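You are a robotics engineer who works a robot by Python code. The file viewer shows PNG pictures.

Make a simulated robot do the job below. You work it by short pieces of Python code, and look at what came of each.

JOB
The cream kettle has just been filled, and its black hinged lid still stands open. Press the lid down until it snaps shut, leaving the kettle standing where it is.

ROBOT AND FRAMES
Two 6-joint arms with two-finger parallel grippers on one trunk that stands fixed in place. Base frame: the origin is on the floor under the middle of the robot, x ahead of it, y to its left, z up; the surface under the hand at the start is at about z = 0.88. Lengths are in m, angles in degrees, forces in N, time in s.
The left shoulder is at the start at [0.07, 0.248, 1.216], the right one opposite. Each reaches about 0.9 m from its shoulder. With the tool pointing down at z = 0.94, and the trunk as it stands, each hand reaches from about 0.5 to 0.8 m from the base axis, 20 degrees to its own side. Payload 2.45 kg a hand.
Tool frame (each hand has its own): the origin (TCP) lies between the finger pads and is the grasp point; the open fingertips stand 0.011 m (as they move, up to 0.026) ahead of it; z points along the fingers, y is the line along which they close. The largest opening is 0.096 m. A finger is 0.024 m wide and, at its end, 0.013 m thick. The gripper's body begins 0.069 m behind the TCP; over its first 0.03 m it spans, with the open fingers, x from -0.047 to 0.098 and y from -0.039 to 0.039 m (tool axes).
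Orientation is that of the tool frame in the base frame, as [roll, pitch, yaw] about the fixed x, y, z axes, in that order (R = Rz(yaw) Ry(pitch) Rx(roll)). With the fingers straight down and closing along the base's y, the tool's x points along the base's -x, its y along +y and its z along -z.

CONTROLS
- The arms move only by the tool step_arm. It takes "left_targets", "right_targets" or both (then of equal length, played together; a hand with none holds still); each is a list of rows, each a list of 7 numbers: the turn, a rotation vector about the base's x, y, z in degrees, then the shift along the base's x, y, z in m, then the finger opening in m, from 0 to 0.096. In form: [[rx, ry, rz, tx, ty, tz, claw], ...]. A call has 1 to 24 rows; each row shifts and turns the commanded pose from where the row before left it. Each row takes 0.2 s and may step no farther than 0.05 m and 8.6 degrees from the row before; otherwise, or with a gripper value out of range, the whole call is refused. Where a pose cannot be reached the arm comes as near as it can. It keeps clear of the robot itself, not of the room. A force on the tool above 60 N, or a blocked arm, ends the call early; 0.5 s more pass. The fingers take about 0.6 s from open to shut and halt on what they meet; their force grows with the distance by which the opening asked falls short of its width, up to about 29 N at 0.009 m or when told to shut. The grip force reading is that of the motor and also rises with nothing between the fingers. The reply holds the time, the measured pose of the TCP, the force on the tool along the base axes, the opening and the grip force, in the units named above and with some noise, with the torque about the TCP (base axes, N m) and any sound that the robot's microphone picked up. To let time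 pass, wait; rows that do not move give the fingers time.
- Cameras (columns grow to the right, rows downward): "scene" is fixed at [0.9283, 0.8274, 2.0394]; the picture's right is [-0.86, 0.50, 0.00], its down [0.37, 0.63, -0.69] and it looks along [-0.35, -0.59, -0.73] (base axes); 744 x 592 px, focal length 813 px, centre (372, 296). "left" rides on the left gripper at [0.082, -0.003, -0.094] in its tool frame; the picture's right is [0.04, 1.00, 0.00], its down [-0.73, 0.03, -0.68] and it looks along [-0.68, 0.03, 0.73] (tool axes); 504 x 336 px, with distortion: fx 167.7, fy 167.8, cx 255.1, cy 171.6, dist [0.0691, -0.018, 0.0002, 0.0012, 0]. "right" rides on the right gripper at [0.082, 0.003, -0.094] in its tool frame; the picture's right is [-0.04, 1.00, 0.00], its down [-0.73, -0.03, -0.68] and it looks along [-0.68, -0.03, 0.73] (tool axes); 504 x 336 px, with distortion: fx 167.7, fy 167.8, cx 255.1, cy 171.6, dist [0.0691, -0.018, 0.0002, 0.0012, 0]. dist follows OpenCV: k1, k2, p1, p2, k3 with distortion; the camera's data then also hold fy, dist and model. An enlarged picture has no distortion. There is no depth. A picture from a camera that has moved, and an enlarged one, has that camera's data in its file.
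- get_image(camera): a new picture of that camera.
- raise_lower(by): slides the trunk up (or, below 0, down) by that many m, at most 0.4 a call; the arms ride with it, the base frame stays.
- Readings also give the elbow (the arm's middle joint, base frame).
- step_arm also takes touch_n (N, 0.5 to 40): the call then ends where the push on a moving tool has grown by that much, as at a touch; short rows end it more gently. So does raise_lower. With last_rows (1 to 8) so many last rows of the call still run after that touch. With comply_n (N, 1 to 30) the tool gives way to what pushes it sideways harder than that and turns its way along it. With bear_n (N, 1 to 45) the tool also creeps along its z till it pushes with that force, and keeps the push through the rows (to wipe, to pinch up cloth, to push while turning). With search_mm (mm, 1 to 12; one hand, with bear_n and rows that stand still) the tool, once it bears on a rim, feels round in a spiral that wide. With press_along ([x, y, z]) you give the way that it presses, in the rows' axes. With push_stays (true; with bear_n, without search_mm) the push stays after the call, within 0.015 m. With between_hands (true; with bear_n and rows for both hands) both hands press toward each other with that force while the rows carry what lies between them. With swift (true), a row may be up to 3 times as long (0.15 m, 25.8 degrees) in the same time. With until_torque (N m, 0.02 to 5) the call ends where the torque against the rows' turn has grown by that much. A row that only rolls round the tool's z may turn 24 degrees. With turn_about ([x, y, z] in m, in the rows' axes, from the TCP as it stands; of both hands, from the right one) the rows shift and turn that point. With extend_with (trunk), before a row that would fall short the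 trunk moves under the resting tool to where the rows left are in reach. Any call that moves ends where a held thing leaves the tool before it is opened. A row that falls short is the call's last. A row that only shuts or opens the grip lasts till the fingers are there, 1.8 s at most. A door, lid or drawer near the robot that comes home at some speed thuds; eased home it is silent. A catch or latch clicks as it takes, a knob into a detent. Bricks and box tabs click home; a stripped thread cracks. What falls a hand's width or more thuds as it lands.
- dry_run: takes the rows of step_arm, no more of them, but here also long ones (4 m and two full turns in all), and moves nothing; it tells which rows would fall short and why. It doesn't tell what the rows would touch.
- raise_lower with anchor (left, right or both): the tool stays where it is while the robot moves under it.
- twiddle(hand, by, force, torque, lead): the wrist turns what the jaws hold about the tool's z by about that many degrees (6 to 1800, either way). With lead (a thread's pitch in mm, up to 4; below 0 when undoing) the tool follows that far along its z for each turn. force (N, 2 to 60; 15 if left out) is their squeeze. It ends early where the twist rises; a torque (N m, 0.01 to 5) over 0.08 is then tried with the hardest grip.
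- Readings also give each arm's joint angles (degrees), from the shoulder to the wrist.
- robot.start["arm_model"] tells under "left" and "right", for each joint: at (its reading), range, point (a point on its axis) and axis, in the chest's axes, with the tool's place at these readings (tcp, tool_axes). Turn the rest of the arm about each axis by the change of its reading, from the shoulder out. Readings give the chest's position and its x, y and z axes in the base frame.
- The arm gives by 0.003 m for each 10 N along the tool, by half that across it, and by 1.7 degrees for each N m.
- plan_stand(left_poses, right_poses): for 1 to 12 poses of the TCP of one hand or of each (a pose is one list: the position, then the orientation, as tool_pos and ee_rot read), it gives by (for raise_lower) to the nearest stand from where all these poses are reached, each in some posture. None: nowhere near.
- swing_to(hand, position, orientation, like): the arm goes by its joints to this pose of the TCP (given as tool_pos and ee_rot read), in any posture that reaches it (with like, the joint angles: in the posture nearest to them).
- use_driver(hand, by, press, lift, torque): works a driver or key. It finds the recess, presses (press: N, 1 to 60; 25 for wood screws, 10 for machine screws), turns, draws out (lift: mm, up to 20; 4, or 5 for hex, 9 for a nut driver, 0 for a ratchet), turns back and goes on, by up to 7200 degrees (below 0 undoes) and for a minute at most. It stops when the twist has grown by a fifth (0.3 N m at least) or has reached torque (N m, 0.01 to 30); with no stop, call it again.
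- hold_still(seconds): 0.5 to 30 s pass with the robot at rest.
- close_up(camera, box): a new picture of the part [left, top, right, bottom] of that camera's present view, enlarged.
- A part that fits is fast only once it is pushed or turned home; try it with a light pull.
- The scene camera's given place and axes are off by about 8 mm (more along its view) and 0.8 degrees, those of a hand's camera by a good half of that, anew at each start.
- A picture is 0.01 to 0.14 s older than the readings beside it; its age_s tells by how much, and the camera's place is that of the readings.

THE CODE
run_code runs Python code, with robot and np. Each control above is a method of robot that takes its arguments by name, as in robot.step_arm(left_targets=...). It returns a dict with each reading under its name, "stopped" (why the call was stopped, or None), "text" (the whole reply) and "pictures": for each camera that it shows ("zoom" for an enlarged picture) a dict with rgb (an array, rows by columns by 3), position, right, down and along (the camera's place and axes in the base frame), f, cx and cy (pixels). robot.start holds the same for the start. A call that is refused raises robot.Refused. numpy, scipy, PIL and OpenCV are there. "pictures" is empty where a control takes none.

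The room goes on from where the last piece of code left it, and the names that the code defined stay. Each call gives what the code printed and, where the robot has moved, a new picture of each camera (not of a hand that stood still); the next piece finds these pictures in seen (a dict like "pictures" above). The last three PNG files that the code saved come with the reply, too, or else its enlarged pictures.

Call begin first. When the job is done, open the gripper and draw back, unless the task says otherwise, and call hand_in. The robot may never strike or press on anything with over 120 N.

Request:
begin()

```text
The code runs in /workdir/runs/start0.
time: 0.0
left_tool_pos: [0.5638, 0.2474, 1.2649]
left_ee_rot: [180.0, -0.1, 180.0]
left_ft_force: [-0.4, 1.3, 0.4]
left_moment: [0.0, 0.01, 0.0]
left_grip_width: 0.096
left_grasp_force: 0.1
left_joint angles: [155.5, 0.0, 0.0, 84.3, 0.0, -71.1, 0.0]
left_elbow: [0.2544, 0.247, 1.5456]
right_tool_pos: [0.5642, -0.247, 1.3232]
right_ee_rot: [-180.0, -0.1, 180.0]
right_ft_force: [0.1, -0.4, 0.7]
right_moment: [-0.01, 0.01, 0.02]
right_grip_width: 0.096
right_grasp_force: 0.1
right_joint angles: [156.9, 0.0, 0.0, 75.7, 0.0, -81.1, 0.0]
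right_elbow: [0.2496, -0.2448, 1.5486]
trunk travel left (down, up): [-0.7, 0.14]
chest position: [0.0041, -0.0003, 1.2147]
chest axes: [[1.0, 0.0, -0.0037], [0.0, 1.0, 0.0], [0.0037, 0.0, 1.0]]
at 0 s; pictures: scene, right, left
```

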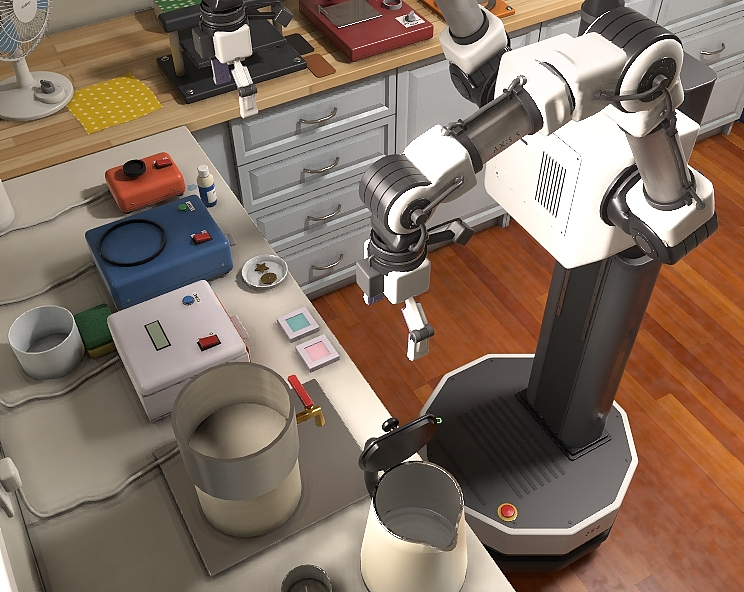

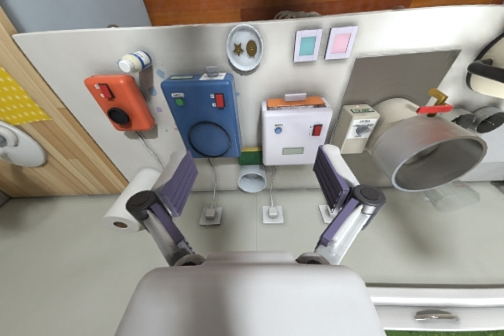

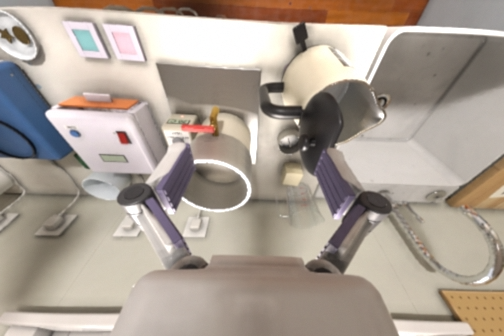

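```python
import cv2
from PIL import Image
for k,p in robot.start['pictures'].items():
    print(k,{a:(b if a!='rgb' else b.shape) for a,b in p.items()})
print(robot.start.keys())
print(robot.start['arm_model'])
z1=robot.close_up(camera='scene',box=[320,392,520,592])
z2=robot.close_up(camera='left',box=[240,10,420,190])
for z in (z1,z2):
    p=z['pictures']['zoom']
    print({a:(b if a!='rgb' else b.shape) for a,b in p.items()})
```

```text
scene {'position': array([0.9283, 0.8274, 2.0394]), 'right': array([-0.864 ,  0.5034,  0.    ]), 'down': array([ 0.3654,  0.6272, -0.6878]), 'along': array([-0.3462, -0.5943, -0.7259]), 'f': 813.3, 'cx': 372.0, 'cy': 296.0, 'age_s': 0.075, 'rgb': (592, 744, 3)}
right {'position': array([ 0.4824, -0.2461,  1.4169]), 'right': array([ 0.0394,  0.9992, -0.0016]), 'down': array([ 0.7352, -0.0279,  0.6772]), 'along': array([ 0.6767, -0.0278, -0.7357]), 'f': 167.7, 'cx': 255.1, 'cy': 171.6, 'fy': 167.8, 'dist': array([ 0.0691, -0.018 ,  0.0002,  0.0012,  0.    ]), 'model': 'radial', 'age_s': 0.038, 'rgb': (336, 504, 3)}
left {'position': array([0.4823, 0.2456, 1.3587]), 'right': array([-0.0411,  0.9992, -0.0014]), 'down': array([0.7338, 0.0311, 0.6786]), 'along': array([ 0.678 ,  0.0268, -0.7345]), 'f': 167.7, 'cx': 255.1, 'cy': 171.6, 'fy': 167.8, 'dist': array([ 0.0691, -0.018 ,  0.0002,  0.0012,  0.    ]), 'model': 'radial', 'age_s': 0.034, 'rgb': (336, 504, 3)}
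dict_keys(['stopped', 'text', 'time', 'left_tool_pos', 'left_ee_rot', 'left_ft_force', 'left_moment', 'left_grip_width', 'left_grasp_force', 'left_joint angles', 'left_elbow', 'right_tool_pos', 'right_ee_rot', 'right_ft_force', 'right_moment', 'right_grip_width', 'right_grasp_force', 'right_joint angles', 'right_elbow', 'trunk travel left (down, up)', 'chest position', 'chest axes', 'pictures', 'arm_model'])
{'left': {'at': [155.54, 0.01, 0.0, 84.28, 0.0, -71.11, 0.0], 'range': [[-66.0, 170.0], [-23.0, 147.0], [0.0, 0.0], [2.0, 144.0], [-164.0, 164.0], [-115.0, 115.0], [-172.0, 172.0]], 'point': [[0.0655, 0.1759, 0.0005], [0.0655, 0.2482, 0.0005], [0.1118, 0.2482, 0.1033], [0.2481, 0.2482, 0.3304], [0.3524, 0.2482, 0.3282], [0.553, 0.2482, 0.2609], [0.5534, 0.2482, 0.2059]], 'axis': [[0.0, -1.0, 0.0], [-0.9118, 0.0, 0.4106], [0.0, 0.0, 0.0], [0.0, 1.0, -0.0001], [-0.9482, 0.0, 0.3177], [0.0, -1.0, 0.0], [-0.0064, 0.0, 1.0]], 'slides': [False, False, False, False, False, False, False], 'tcp': [0.5544, 0.2482, 0.0543], 'tool_axes': [[-1.0, 0.0, -0.0064], [0.0, 1.0, 0.0], [0.0064, 0.0, -1.0]]}, 'right': {'at': [156.89, 0.0, 0.0, 75.68, 0.0, -81.06, 0.0], 'range': [[-66.0, 170.0], [-23.0, 147.0], [0.0, 0.0], [2.0, 144.0], [-164.0, 164.0], [-115.0, 115.0], [-172.0, 172.0]], 'point': [[0.0655, -0.1759, 0.0005], [0.0655, -0.2483, 0.0005], [0.1094, -0.2483, 0.1043], [0.2403, -0.2483, 0.3346], [0.3434, -0.2483, 0.3504], [0.5527, -0.2483, 0.3188], [0.553, -0.2483, 0.2638]], 'axis': [[0.0, -1.0, 0.0], [0.9212, 0.0, -0.3892], [0.0, 0.0, 0.0], [0.0, 1.0, 0.0001], [0.9888, 0.0, -0.1492], [0.0, -1.0, 0.0], [0.0063, 0.0, -1.0]], 'slides': [False, False, False, False, False, False, False], 'tcp': [0.554, -0.2483, 0.1122], 'tool_axes': [[-1.0, 0.0, -0.0063], [0.0, 1.0, 0.0], [0.0063, 0.0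, -1.0]]}}
{'position': array([0.9283, 0.8274, 2.0394]), 'right': array([-0.864 ,  0.5034,  0.    ]), 'down': array([ 0.3654,  0.6272, -0.6878]), 'along': array([-0.3462, -0.5943, -0.7259]), 'f': 2407.2, 'cx': 229.9, 'cy': -284.2, 'age_s': 0.075, 'rgb': (592, 744, 3)}
{'position': array([0.4823, 0.2456, 1.3587]), 'right': array([-0.0411,  0.9992, -0.0014]), 'down': array([0.7338, 0.0311, 0.6786]), 'along': array([ 0.678 ,  0.0268, -0.7345]), 'f': 321.8, 'cx': 115.8, 'cy': 296.4, 'age_s': 0.034, 'rgb': (332, 504, 3)}
at 0 s; pictures: 002_zoom.png, 003_zoom.png
```

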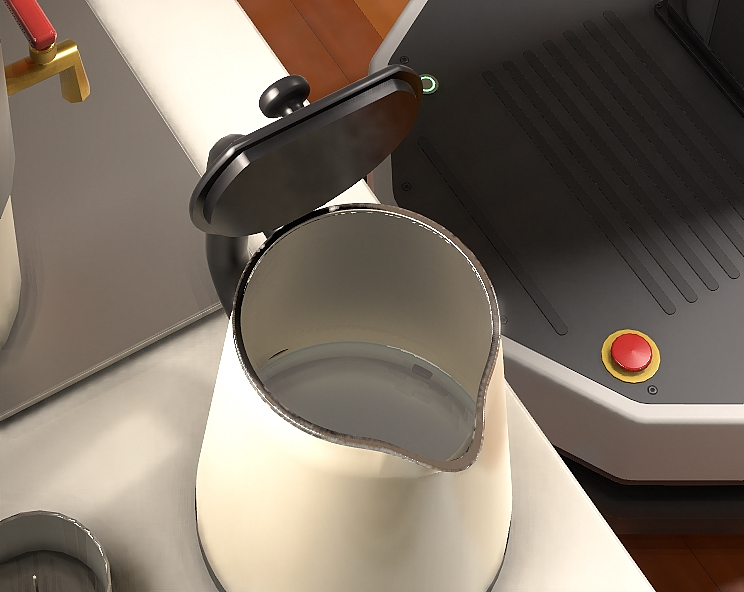

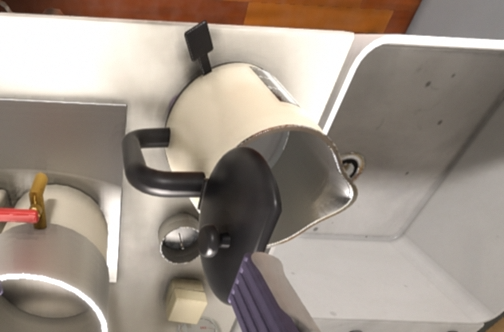

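```python
def ray(p,uv):
    u,v=uv
    if 'dist' in p:
        K=np.array([[p['f'],0,p['cx']],[0,p.get('fy',p['f']),p['cy']],[0,0,1]])
        x,y=cv2.undistortPoints(np.array([[[u,v]]],float),K,np.array(p['dist']))[0,0]
    else:
        x=(u-p['cx'])/p['f'];y=(v-p['cy'])/p['f']
    d=np.array(p['along'])+x*np.array(p['right'])+y*np.array(p['down'])
    return np.array(p['position']),d/np.linalg.norm(d)
def tri(*obs):
    A=np.zeros((3,3));b=np.zeros(3);R=[ray(p,uv) for p,uv in obs]
    for o,d in R:
        M=np.eye(3)-np.outer(d,d);A+=M;b+=M@o
    X=np.linalg.solve(A,b)
    return X.round(4),[round(float(np.linalg.norm(np.cross(X-o,d))),4) for o,d in R]
def atz(p,uv,z):
    o,d=ray(p,uv);return (o+d*(z-o[2])/d[2]).round(4)
def proj(p,X):
    X=np.array(X,float)-p['position']
    c=np.array([X@p['right'],X@p['down'],X@p['along']])
    if 'dist' in p:
        K=np.array([[p['f'],0,p['cx']],[0,p.get('fy',p['f']),p['cy']],[0,0,1]])
        return cv2.projectPoints(c[None],np.zeros(3),np.zeros(3),K,np.array(p['dist']))[0][0,0]
    return np.array([p['cx']+p['f']*c[0]/c[2],p['cy']+p['f']*c[1]/c[2]])
S1=z1['pictures']['zoom'];L1=z2['pictures']['zoom']
print('spout',tri((S1,(460,469)),(L1,(355,194))))
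print('knob',tri((S1,(284,94)),(L1,(209,242))))
for name,p in (('S',S1),('L',L1)):
    Image.fromarray(p['rgb']).resize((p['rgb'].shape[1]*2,p['rgb'].shape[0]*2),Image.LANCZOS).save(name+'1.png')
```

```text
spout (array([0.6058, 0.47  , 1.0768]), [0.001, 0.001])
knob (array([0.6055, 0.3178, 1.1639]), [0.0013, 0.0013])
at 0 s; pictures: S1.png, L1.png
```

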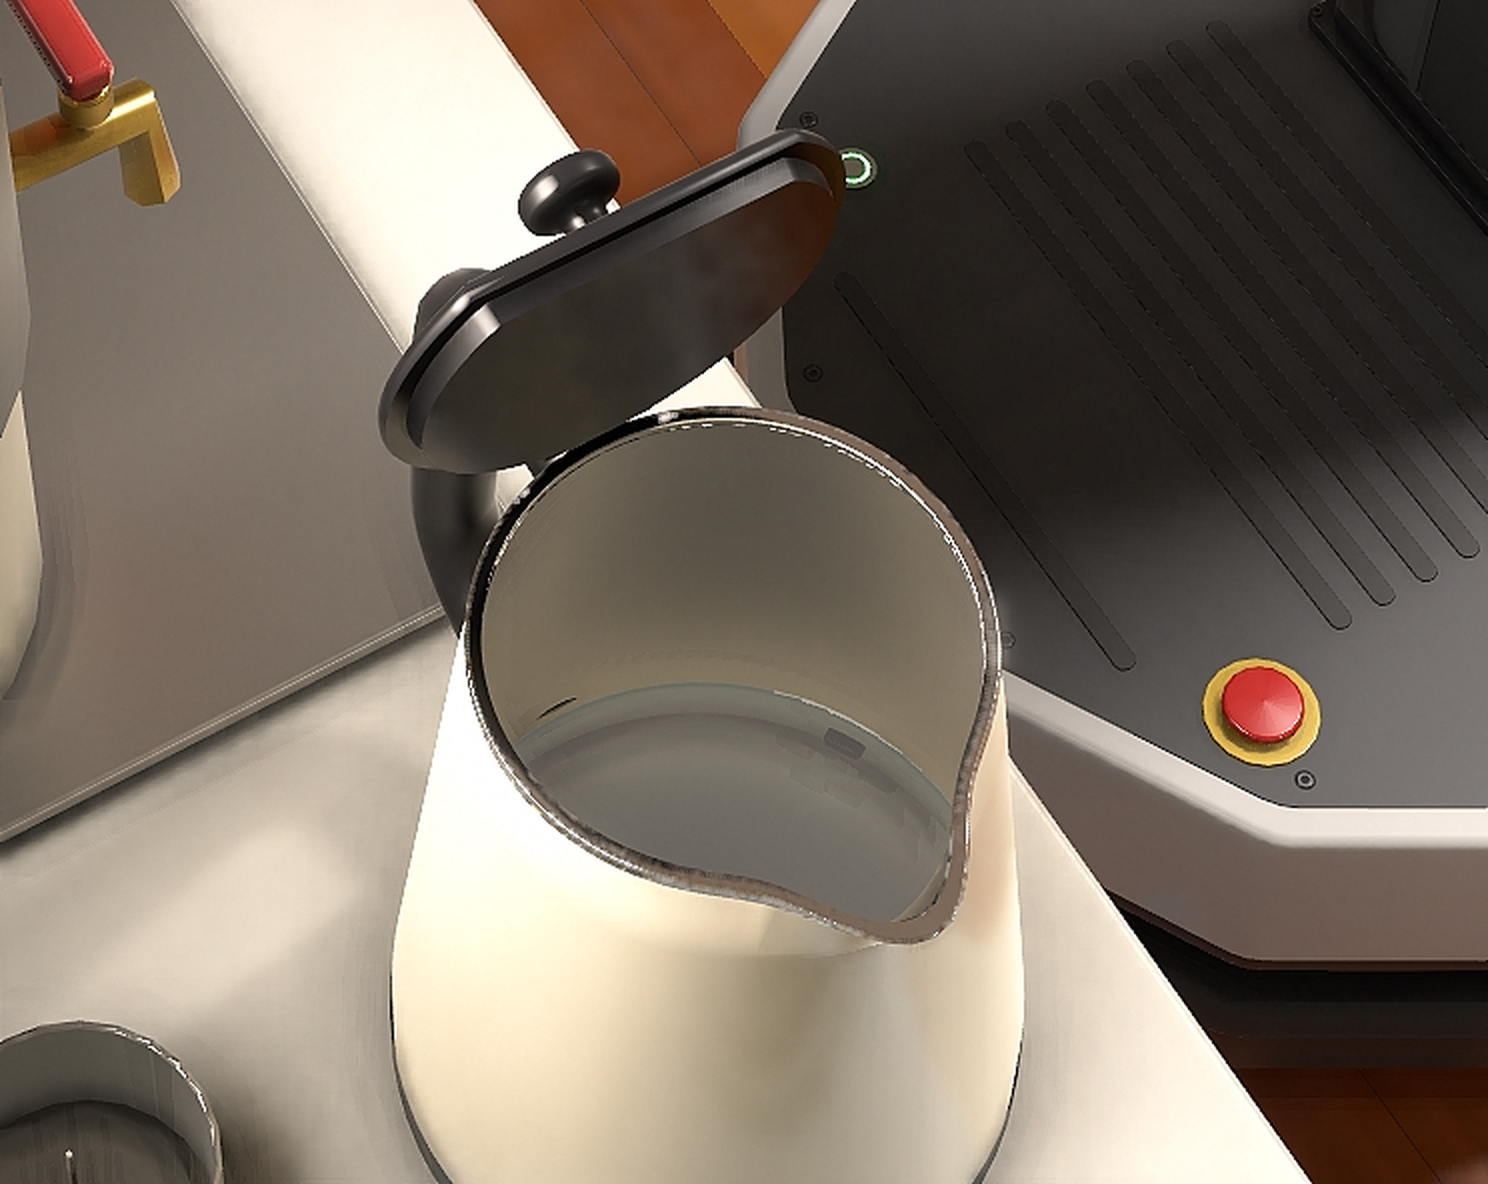

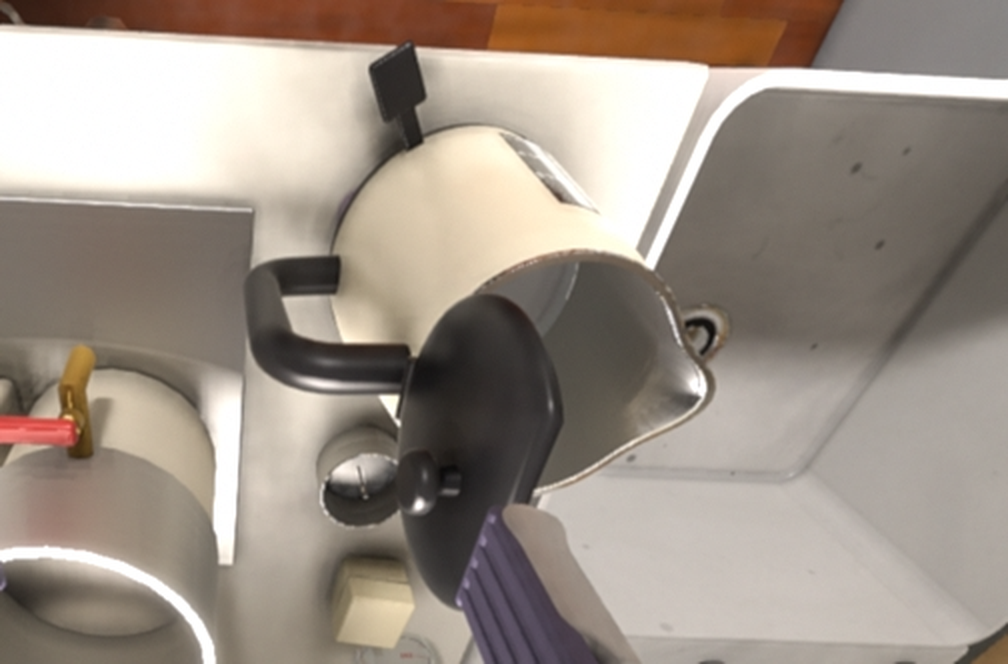

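```python
from scipy.optimize import least_squares
rimS=np.array([(720,406),(820,421),(900,462),(970,540),(1001,640),(466,640),(478,570),(520,495),(590,437),(484,730),(540,810),(620,866)])/2
rimL=np.array([(500,270),(550,253),(600,250),(640,262),(560,487),(535,494)])/2
def res(q):
    r=[]
    for p,pts in((S1,rimS),(L1,rimL)):
        for uv in pts:
            X=atz(p,uv,q[2]);r.append(np.hypot(X[0]-q[0],X[1]-q[1])-q[3])
    return r
for z in (1.06,1.07,1.08,1.09):
    for p,pts in((S1,rimS),(L1,rimL)):
        P=np.array([atz(p,uv,z) for uv in pts])
        f=least_squares(lambda q:np.hypot(P[:,0]-q[0],P[:,1]-q[1])-q[2],[.6,.4,.06])
        print(z,f.x.round(4),np.abs(f.fun).max().round(4))
f=least_squares(res,[.6,.4,1.077,.06],diff_step=1e-3);print(f.x,np.round(f.fun,4))
print('lid corner near', tri((S1,(800/2,130/2)),(L1,(556/2,410/2))))
```

```text
1.06 [0.5972 0.3823 0.061 ] 0.0005
1.06 [0.6172 0.3994 0.0636] 0.0004
1.07 [0.6006 0.3868 0.0603] 0.0005
1.07 [0.6127 0.3943 0.0614] 0.0004
1.08 [0.6039 0.3913 0.0597] 0.0005
1.08 [0.6082 0.3892 0.0593] 0.0004
1.09 [0.6073 0.3959 0.0591] 0.0005
1.09 [0.6037 0.384  0.0572] 0.0004
[0.60540111 0.39171855 1.08300885 0.05879737] [ 0.0002  0.0007  0.0011  0.0012  0.0011 -0.0005 -0.0008 -0.0005  0.0001
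  0.0002  0.0006  0.0014  0.0015 -0.0006 -0.002  -0.0027 -0.0007 -0.0004]
lid corner near (array([0.564 , 0.3433, 1.1869]), [0.0018, 0.0018])
at 0 s; pictures: none, as the robot has not moved
```

```python
def show(r,h='left'):
    print('t',r['time'],'stop',r['stopped'],'pos',r[h+'_tool_pos'],'rot',r[h+'_ee_rot'],'F',r[h+'_ft_force'],'M',r[h+'_moment'],'w',r[h+'_grip_width'])
    for l in r['text'].splitlines():
        if not l.startswith(('left_','right_','time','chest','trunk')): print('  |',l)
rows=[[0,0,0,-0.035,0,0.0,0.096]]*3+[[0,0,0,0,0.035,-0.008,0.096]]*3
print(robot.dry_run(left_targets=rows)['text'])
r=robot.step_arm(left_targets=rows);show(r)
z3=robot.close_up(camera='left',box=[170,90,370,250]);L2=z3['pictures']['zoom']
```

```text
left hand would fall short: row 3 (row 3: joint 1 at its end (1 is at the shoulder); short by 0.005 m and 0.0 degrees; another posture of the arm reaches the last pose; with extend_with the robot looks for a place from which the rows are in reach)
t 1.3 stop None pos [0.4642, 0.2471, 1.2654] rot [180.0, -0.1, 180.0] F [-0.6, 0.6, -0.7] M [0.02, 0.03, 0.0] w 0.096
  | left hand out of reach, approached as far as the arm can: row 3 (row 3: joint 1 at its end (1 is at the shoulder); short by 0.004 m and 0.0 degrees)
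  | left joints allow a turn about the tool's z of: [170.0, -170.0]
at 1 s; pictures: scene, left, 006_zoom.png
```

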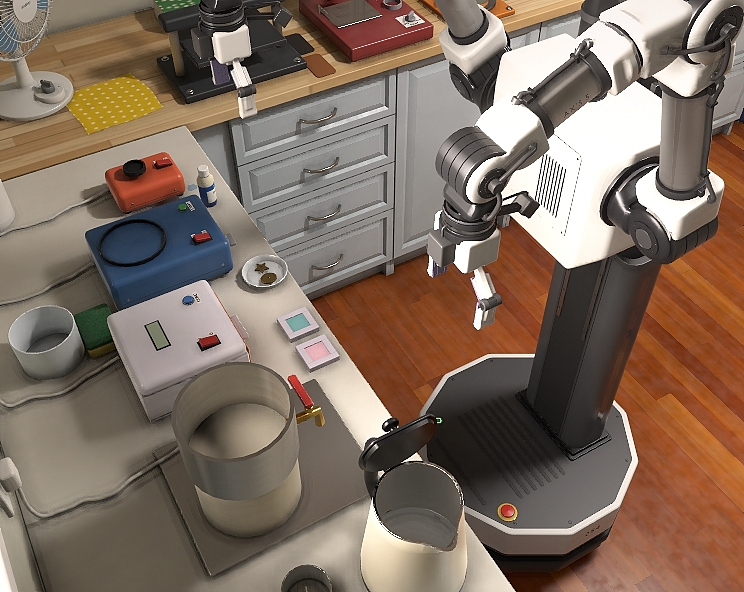

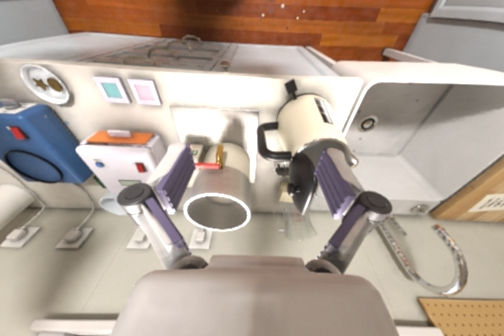

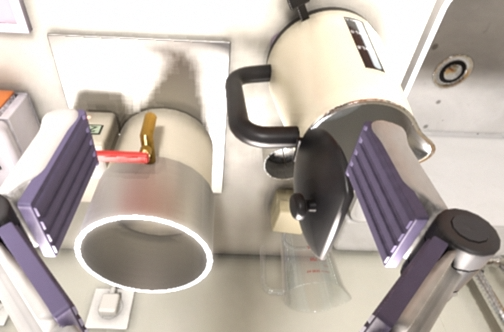

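```python
L2b=seen['left']
rows=[[0,0,0,0.003,0.033,-0.015,0.096]]*3
d=robot.dry_run(left_targets=rows);print(d['text'])
r=robot.step_arm(left_targets=rows);show(r)
z3=robot.close_up(camera='left',box=[180,100,360,220]);L3=z3['pictures']['zoom']
Image.fromarray(L3['rgb']).resize((L3['rgb'].shape[1]*2,L3['rgb'].shape[0]*2),Image.LANCZOS).save('L3.png')
```

```text
every row is in reach
t 3.1 stop None pos [0.4718, 0.3476, 1.2219] rot [180.0, -0.1, 180.0] F [0.1, 0.7, 0.5] M [0.0, 0.02, -0.02] w 0.096
  | left joints allow a turn about the tool's z of: [170.0, -160.0]
at 3 s; pictures: scene, left, L3.png
```

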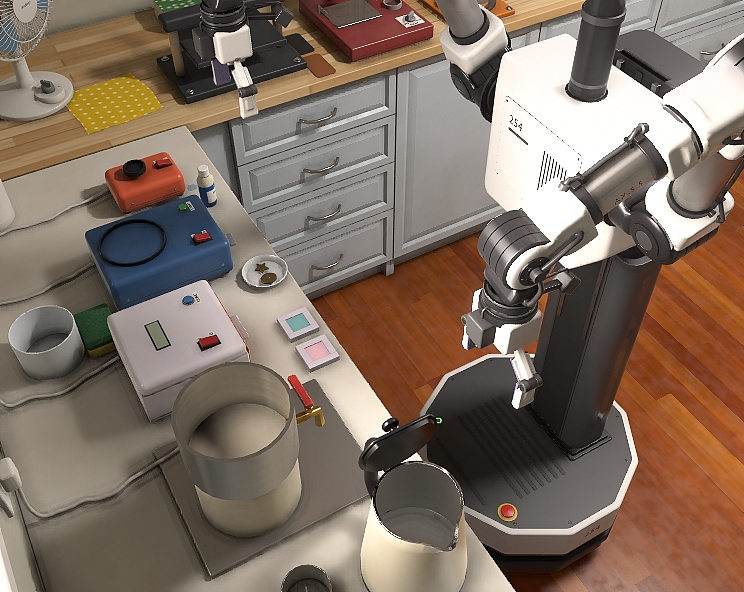

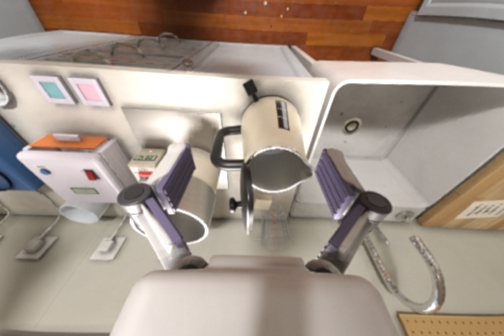

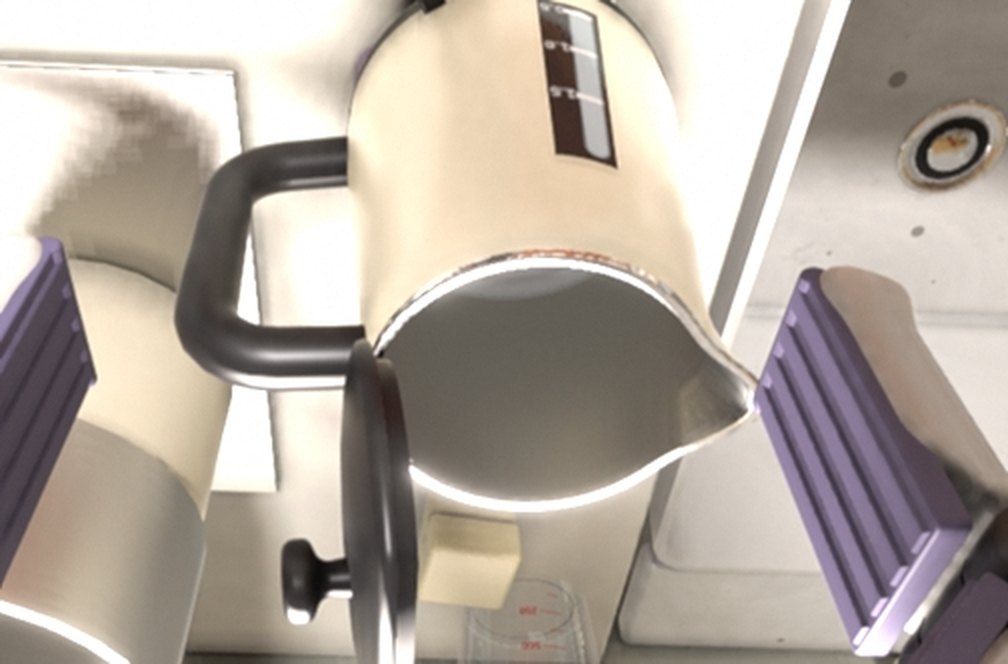

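```python
z4=robot.close_up(camera='left',box=[200,140,320,245]);L4=z4['pictures']['zoom']
Image.fromarray(L4['rgb']).resize((L4['rgb'].shape[1]*2,L4['rgb'].shape[0]*2),Image.LANCZOS).save('L4.png')
print('spout',tri((S1,(460,469)),(L1,(355,194)),(L3,(754/2,400/2))))
print('knob',tri((S1,(284,94)),(L1,(209,242)),(L3,(300/2,582/2)),(L2,(297,207))))
print('knob hand only',tri((L1,(209,242)),(L3,(300/2,582/2)),(L2,(297,207))))
rimL3=np.array([(400,322),(450,277),(500,259),(560,253),(620,263),(415,473),(470,502),(530,511),(590,503),(640,482)])/2
for z in (1.07,1.08,1.09):
    P=np.array([atz(L3,uv,z) for uv in rimL3])
    f=least_squares(lambda q:np.hypot(P[:,0]-q[0],P[:,1]-q[1])-q[2],[.6,.4,.06])
    print(z,f.x.round(4),np.abs(f.fun).max().round(4))
```

```text
spout (array([0.6061, 0.469 , 1.077 ]), [0.0007, 0.0019, 0.0019])
knob (array([0.6054, 0.3174, 1.1619]), [0.0014, 0.0021, 0.002, 0.0013])
knob hand only (array([0.6101, 0.3181, 1.1576]), [0.001, 0.0012, 0.0008])
1.07 [0.6152 0.3953 0.0615] 0.0009
1.08 [0.6061 0.3932 0.059 ] 0.0009
1.09 [0.5969 0.3912 0.0565] 0.0008
at 3 s; pictures: L4.png
```

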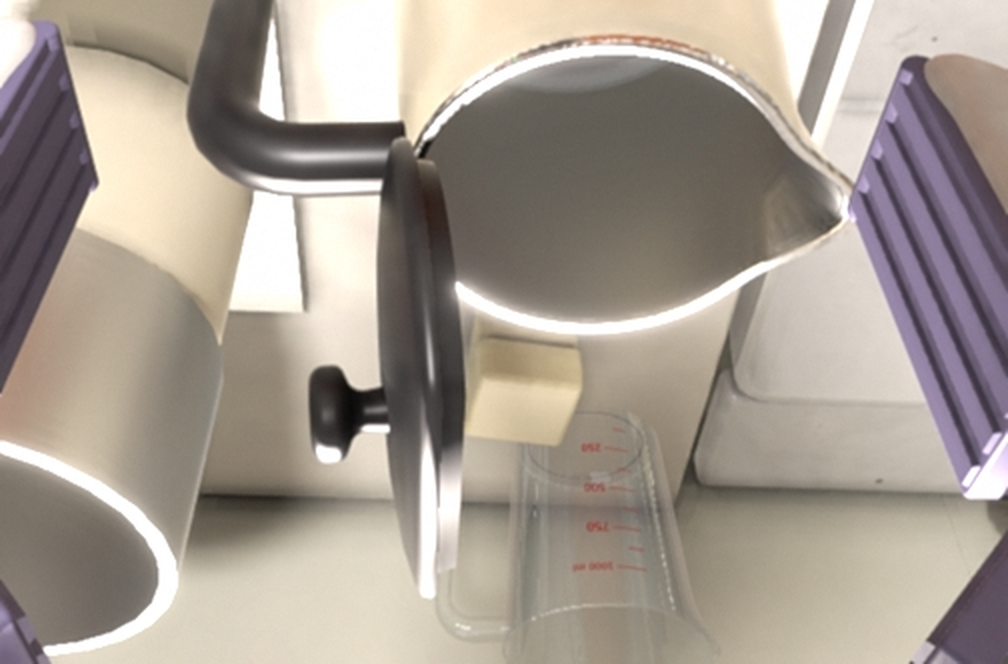

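```python
from scipy.spatial.transform import Rotation as Ro
S0=robot.start['pictures']['scene'];L0=robot.start['pictures']['left']
print('urn rim centre',tri((S0,(233,410)),(L0,(215,187)),(L2,(144,254))))
cur=np.array(r['left_tool_pos'])
a=np.array([0.52,0.29,1.265]);b=np.array([0.607,0.285,1.26])
rows=[[0,0,0,*((a-cur)/4),0.096]]*4+[[0,0,7.5,*((b-a)/12),0.04]]*12
d=robot.dry_run(left_targets=rows);print(d['text'])
if 'every row' in d['text']:
    r=robot.step_arm(left_targets=rows);show(r)
```

```text
urn rim centre (array([0.7616, 0.1634, 1.1107]), [0.0042, 0.0051, 0.0023])
every row is in reach
t 6.9 stop None pos [0.6048, 0.2856, 1.2588] rot [179.9, -0.3, -90.0] F [-1.2, 0.5, 0.1] M [0.01, -0.01, 0.01] w 0.0405
  | left joints allow a turn about the tool's z of: [260.0, -80.0]
at 7 s; pictures: scene, left
```

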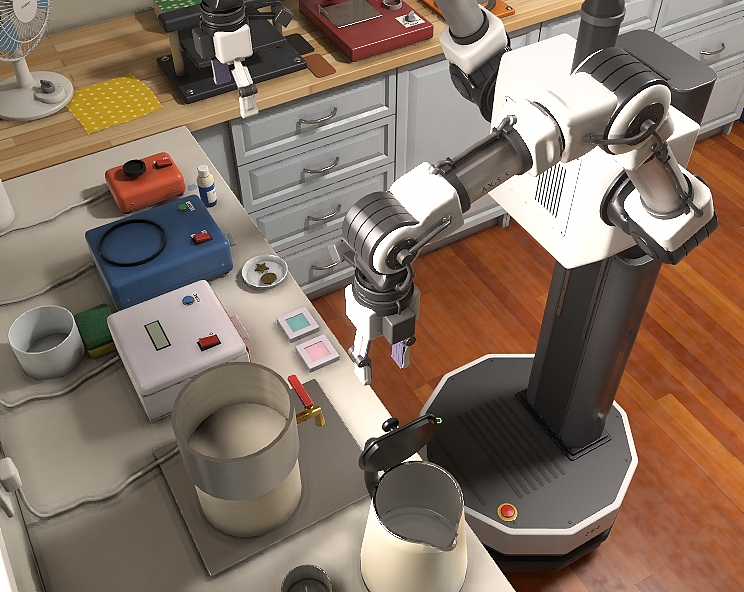

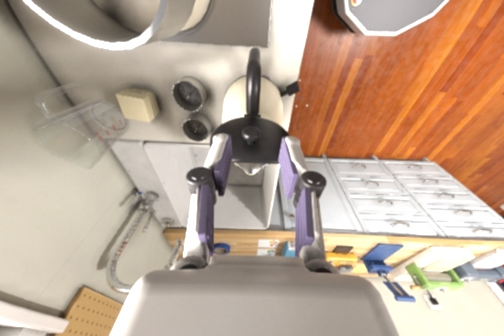

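```python
L5=robot.close_up(camera='left',box=[195,100,315,180])['pictures']['zoom']
S2=robot.close_up(camera='scene',box=[320,330,480,490])['pictures']['zoom']
Image.fromarray(L5['rgb']).resize((L5['rgb'].shape[1]*2,L5['rgb'].shape[0]*2),Image.LANCZOS).save('L5.png')
Image.fromarray(S2['rgb']).save('S2.png')
print(proj(L5,[0.606,0.318,1.161])*2, proj(L5,[0.564,0.343,1.187])*2, proj(L5,[0.648,0.343,1.187])*2)
for dz in (0.011,0.02,0.026):
    tp=np.array(r['left_tool_pos'])
    print(dz,[ (proj(L5,tp+[sx*0.02,-0.012,-dz])*2).round() for sx in (1,-1)],[ (proj(S2,tp+[sx*0.02,0.012,-dz])).round() for sx in (1,-1)])
```

```text
[494.251661   304.51243417] [759.62312653 544.64383285] [212.24729669 527.38393917]
0.011 [array([293., 373.]), array([746., 389.])] [array([255., 181.]), array([358., 133.])]
0.02 [array([304., 319.]), array([734., 334.])] [array([255., 197.]), array([358., 149.])]
0.026 [array([310., 286.]), array([726., 301.])] [array([255., 208.]), array([357., 160.])]
at 7 s; pictures: L5.png, S2.png
```

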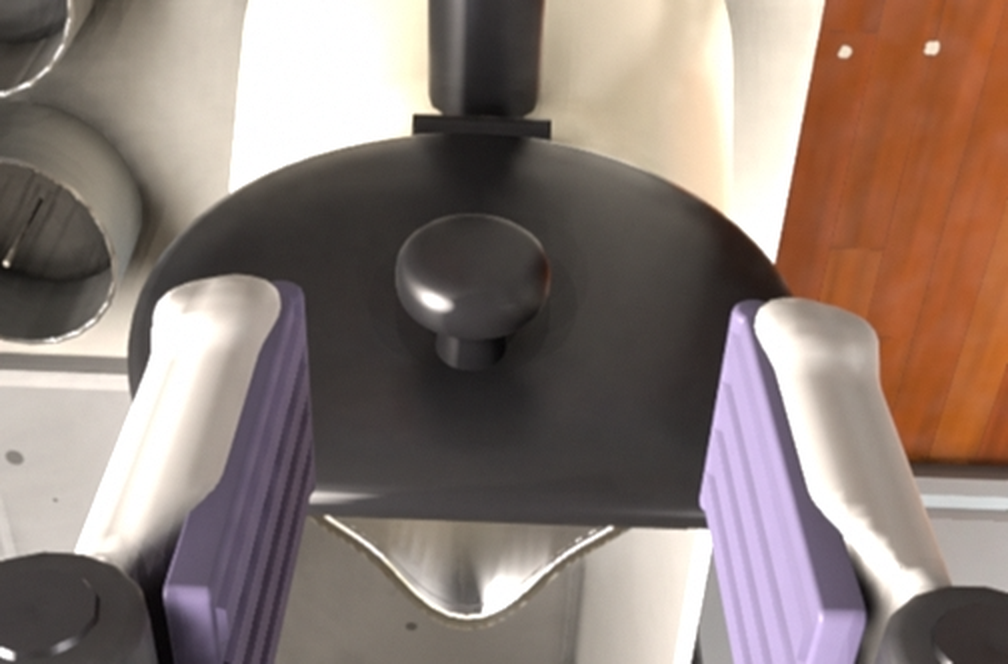

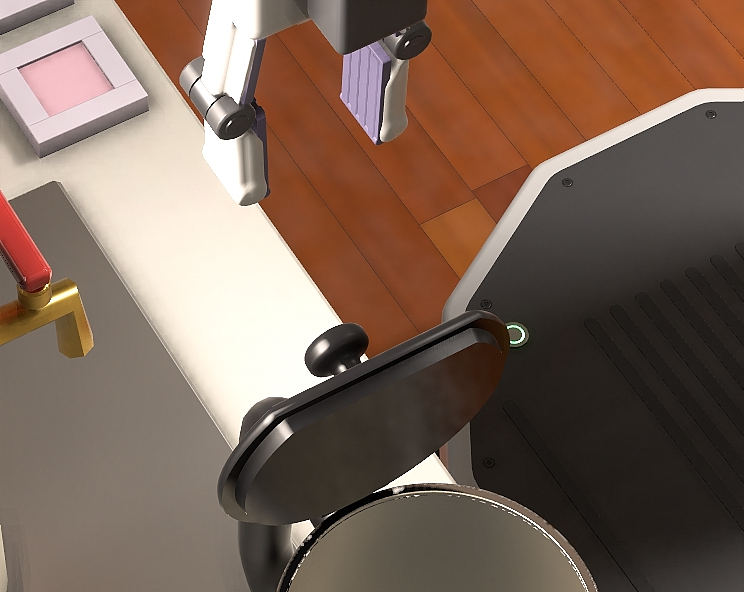

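```python
print('knob',tri((L1,(209,242)),(L3,(300/2,582/2)),(L2,(297,207)),(L5,(473/2,277/2))))
print('spout',tri((L1,(355,194)),(L3,(754/2,400/2)),(L5,(472/2,622/2))))
print('hinge blk',tri((L1,(411/2,358/2)),(L5,(551/2,122/2))))
o,d=ray(L5,(500/2,522/2))
for y in (0.338,0.343,0.348): print('top edge',o+d*(y-o[1])/d[1])
o,d=ray(L5,(482/2,118/2))
for y in (0.322,0.326,0.33): print('hinge',o+d*(y-o[1])/d[1])
cur=np.array(r['left_tool_pos'])
b=np.array([0.609,0.29,1.197])
rows=[[0,0,0,*((b-cur)/5),0.04]]*5
r=robot.step_arm(left_targets=rows,touch_n=4);show(r)
L6=robot.close_up(camera='left',box=[165,60,345,200])['pictures']['zoom']
S3=robot.close_up(camera='scene',box=[320,370,480,530])['pictures']['zoom']
```

```text
knob (array([0.61  , 0.3176, 1.1573]), [0.0017, 0.0008, 0.001, 0.0019])
spout (array([0.6062, 0.4681, 1.0771]), [0.0025, 0.0011, 0.0016])
hinge blk (array([0.5953, 0.3274, 1.078 ]), [0.0022, 0.0022])
top edge [0.60426129 0.338      1.18951457]
top edge [0.604085   0.343      1.18347717]
top edge [0.6039087  0.348      1.17743977]
hinge [0.60872737 0.322      1.08446098]
hinge [0.60871816 0.326      1.07542925]
hinge [0.60870895 0.33       1.06639753]
t 9.9 stop None pos [0.6079, 0.2909, 1.1968] rot [179.9, -0.3, -90.0] F [-0.2, 0.0, 0.5] M [0.0, 0.01, 0.0] w 0.0405
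  | left joints allow a turn about the tool's z of: [260.0, -80.0]
at 10 s; pictures: scene, left, 019_zoom.png, 020_zoom.png
```

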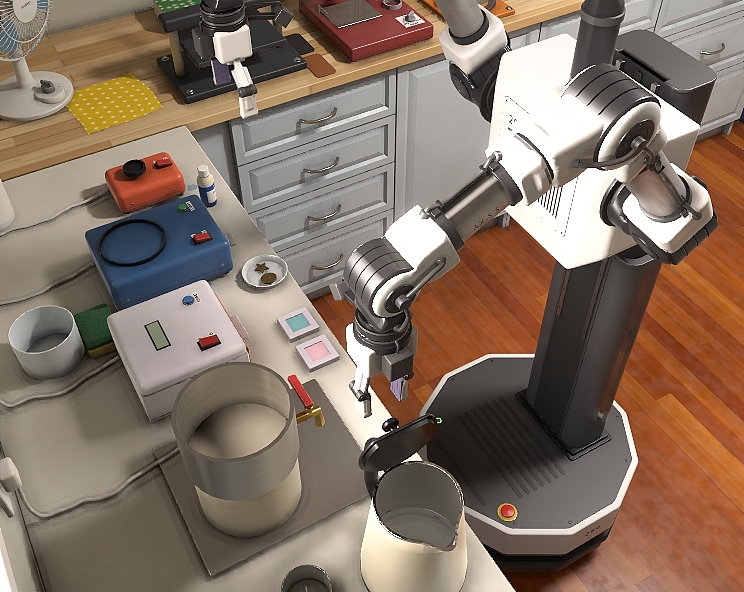

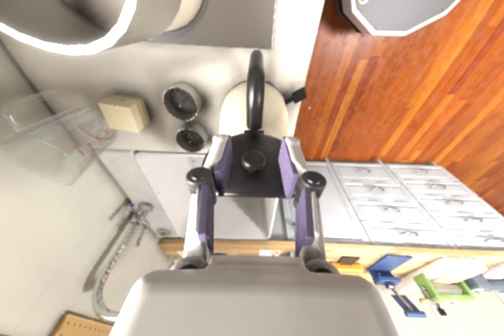

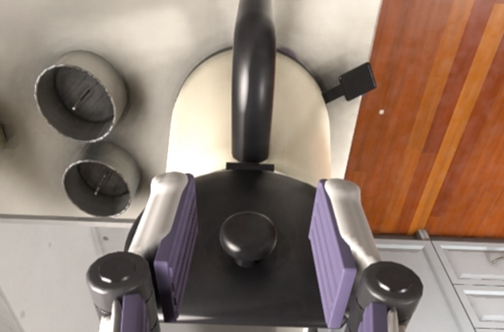

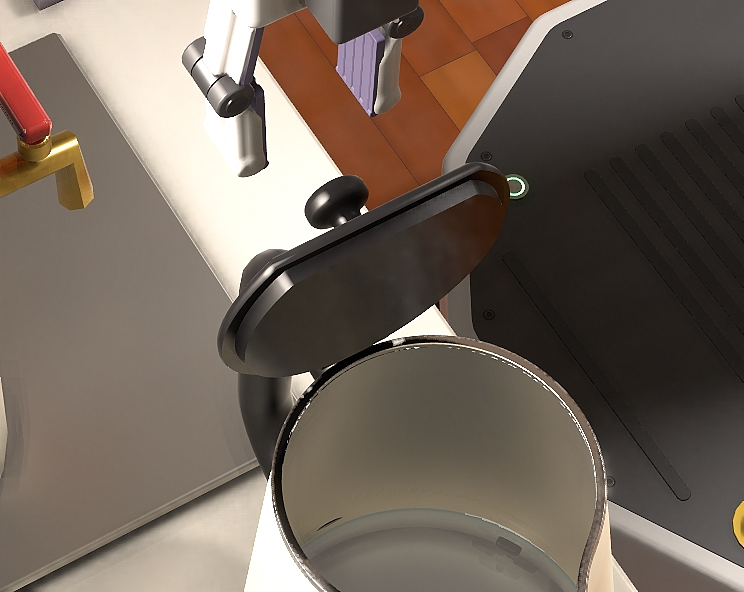

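```python
H=np.array([0.328,1.080]);U=0.083;N=0.007;X=0.609
def tcp(th):
    t=np.radians(th)
    P=H+U*np.array([np.cos(t),np.sin(t)])+N*np.array([-np.sin(t),np.cos(t)])
    return np.array([X,P[0]-0.011,P[1]+0.025])
def path(pts,start):
    out=[];c=np.array(start,float)
    for p in pts:
        out.append([0,0,0,*(p-c),0.04]);c=p
    return out
cmd=np.array([0.609,0.29,1.197])
pts=[np.array([X,0.30,1.189]),np.array([X,0.31,1.188])]+[tcp(t) for t in np.arange(86,49,-3)]
print(np.round(pts,4))
rows=path(pts,cmd)
print(robot.dry_run(left_targets=rows)['text'])
r=robot.step_arm(left_targets=rows,touch_n=3);show(r)
L7=robot.close_up(camera='left',box=[165,60,345,200])['pictures']['zoom']
S4=robot.close_up(camera='scene',box=[320,392,520,592])['pictures']['zoom']
```

```text
[[0.609  0.3    1.189 ]
 [0.609  0.31   1.188 ]
 [0.609  0.3158 1.1883]
 [0.609  0.3202 1.1882]
 [0.609  0.3245 1.188 ]
 [0.609  0.3289 1.1874]
 [0.609  0.3331 1.1867]
 [0.609  0.3374 1.1858]
 [0.609  0.3416 1.1846]
 [0.609  0.3457 1.1832]
 [0.609  0.3498 1.1816]
 [0.609  0.3537 1.1798]
 [0.609  0.3576 1.1777]
 [0.609  0.3614 1.1755]
 [0.609  0.365  1.1731]]
every row is in reach
t 14.3 stop None pos [0.6093, 0.3656, 1.1723] rot [-180.0, -0.3, -90.0] F [-1.0, -0.2, 0.0] M [0.01, 0.0, -0.03] w 0.0405
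  | left joints allow a turn about the tool's z of: [260.0, -80.0]
  | heard: click
at 14 s; pictures: scene, left, 024_zoom.png, 025_zoom.png
```

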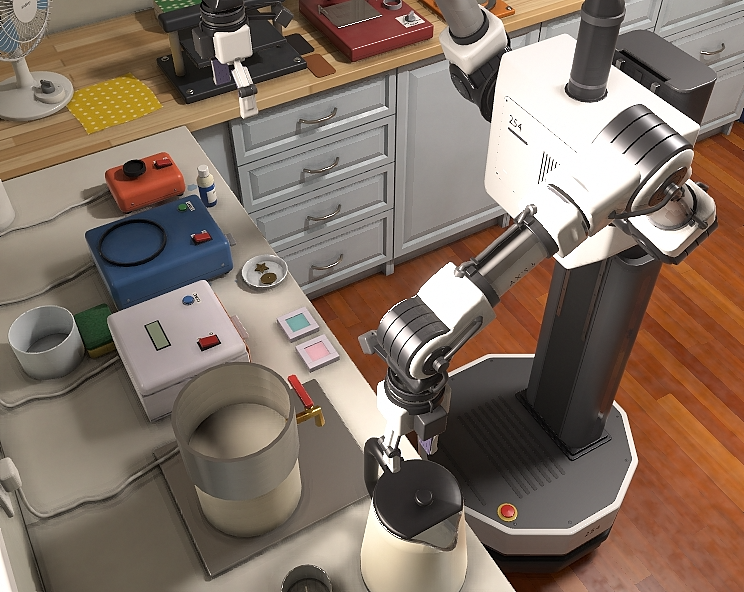

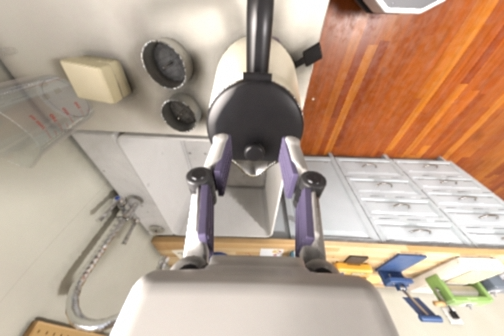

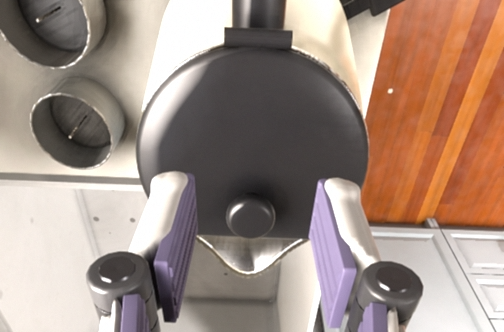

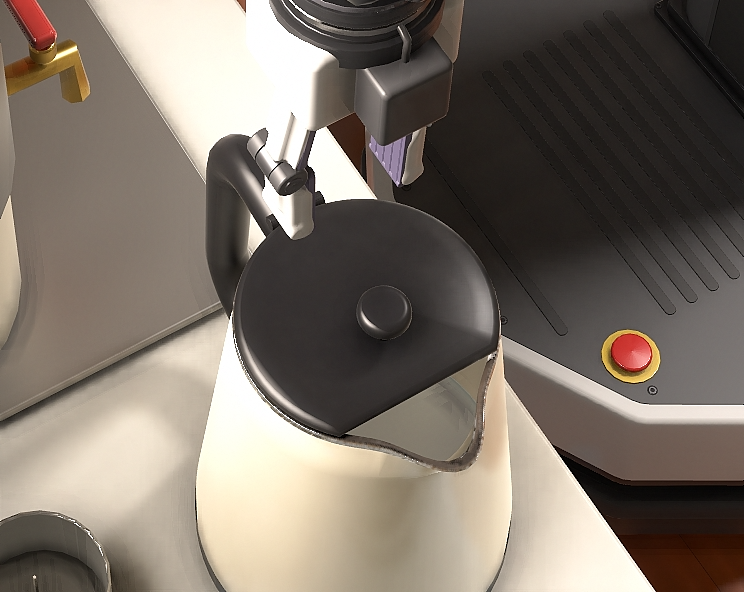

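```python
Sa=robot.close_up(camera='scene',box=[360,455,485,560])['pictures']['zoom']
print('knob now',tri((S4,(383,309)),(L7,(250,216))))
cmd=pts[-1].copy()
p2=[np.array([X,0.385,1.165]),np.array([X,0.405,1.15]),np.array([X,0.405,1.135])]
r=robot.step_arm(left_targets=path(p2,cmd),touch_n=3);show(r)
if r['stopped'] is None:
    r=robot.step_arm(left_targets=[[0,0,0,0,0,-0.0015,0.04]]*20,touch_n=2);show(r)
r=robot.hold_still(seconds=0.6);show(r)
Sb=robot.close_up(camera='scene',box=[360,455,485,560])['pictures']['zoom']
```

```text
knob now (array([0.6067, 0.4011, 1.1044]), [0.0033, 0.0033])
t 17.4 stop None pos [0.6083, 0.4046, 1.1344] rot [179.9, -0.3, -90.0] F [0.3, 0.7, -0.4] M [-0.03, 0.01, -0.01] w 0.0405
  | left joints allow a turn about the tool's z of: [250.0, -80.0]
t 21.5 stop stopped in row 18 (left hand): the force on the tool changed by as much as was asked; the commanded pose now lies on the row's line, as far along as the tool got pos [0.6084, 0.4046, 1.112] rot [-179.9, -0.4, -90.2] F [0.2, -0.4, 0.7] M [-0.03, -0.02, 0.03] w 0.0405
  | left joints allow a turn about the tool's z of: [250.0, -80.0]
  | stopped in row 18 (left hand): the force on the tool changed by as much as was asked; the commanded pose now lies on the row's line, as far along as the tool got
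t 22.1 stop None pos [0.6084, 0.4046, 1.112] rot [-179.9, -0.4, -90.1] F [0.5, -0.7, 1.2] M [-0.06, 0.0, 0.0] w 0.0405
at 22 s; pictures: scene, left, 027_zoom.png, 031_zoom.png
```

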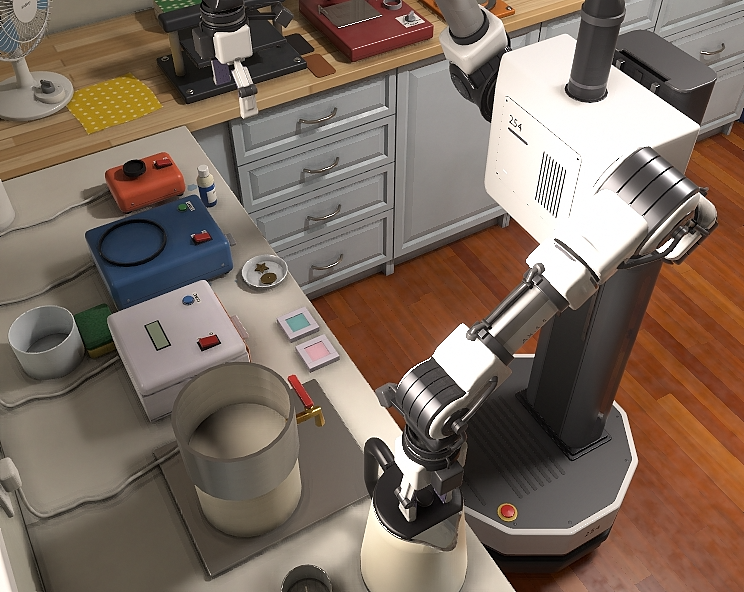

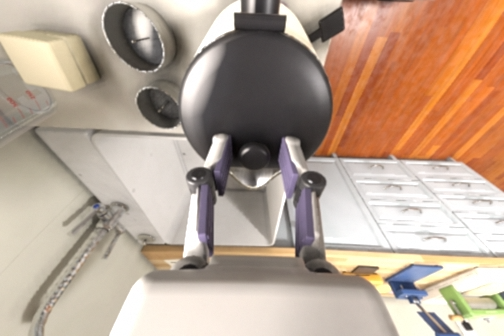

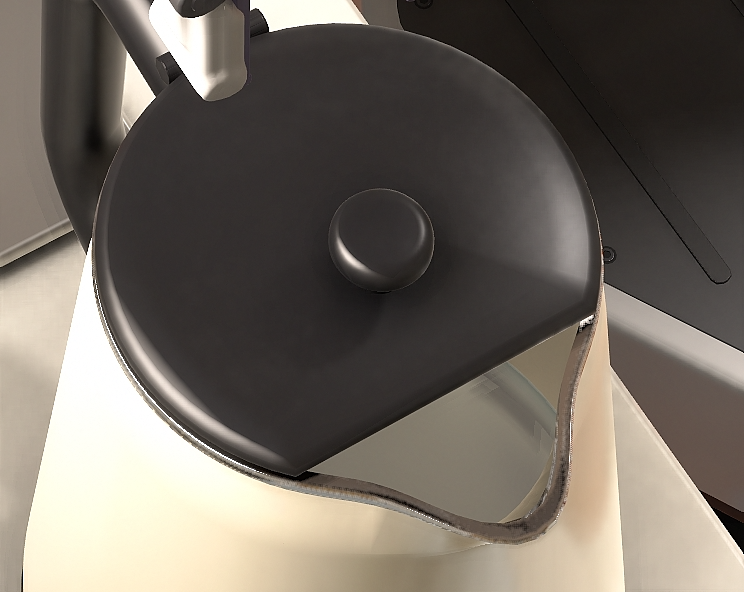

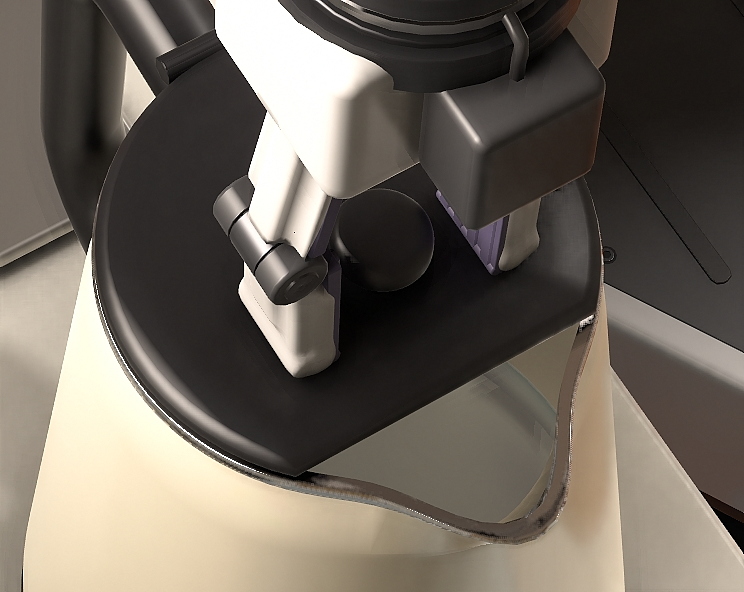

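```python
for i in range(10):
    r=robot.step_arm(left_targets=[[0,0,0,0,0,-0.0008,0.04]]+[[0,0,0,0,0,0,0.04]]*3)
    print(r['left_tool_pos'],r['left_ft_force'],r['left_moment'],r['stopped'],[l for l in r['text'].splitlines() if 'heard' in l])
    if r['left_ft_force'][2]>15 or np.hypot(*r['left_ft_force'][:2])>5: break
Sc=robot.close_up(camera='scene',box=[360,455,485,560])['pictures']['zoom']
```

```text
[0.6095, 0.4049, 1.1116] [-0.8, 1.1, 2.9] [-0.04, -0.05, 0.0] None []
[0.609, 0.4049, 1.1117] [-0.7, 1.3, 3.3] [0.03, -0.05, 0.06] None []
[0.6091, 0.4049, 1.1113] [0.8, 1.6, 6.2] [-0.05, -0.14, 0.02] None []
[0.6092, 0.4049, 1.1112] [0.1, 2.1, 5.7] [-0.04, -0.16, 0.06] None []
[0.6095, 0.4047, 1.1113] [-0.9, 1.9, 8.4] [-0.03, -0.11, 0.06] None []
[0.6097, 0.4047, 1.1112] [-0.3, 1.0, 9.2] [-0.09, -0.1, 0.03] None []
[0.6097, 0.4047, 1.1111] [0.3, 1.7, 11.4] [-0.1, -0.06, 0.04] None []
[0.6087, 0.4051, 1.1093] [-0.7, 0.8, 12.3] [-0.06, -0.06, 0.02] None []
[0.6087, 0.4051, 1.1093] [-0.4, 1.0, 13.1] [-0.12, 0.02, 0.05] None []
[0.6085, 0.4051, 1.1094] [1.1, 2.8, 14.4] [-0.07, -0.05, 0.04] None []
at 32 s; pictures: scene, 043_zoom.png
```

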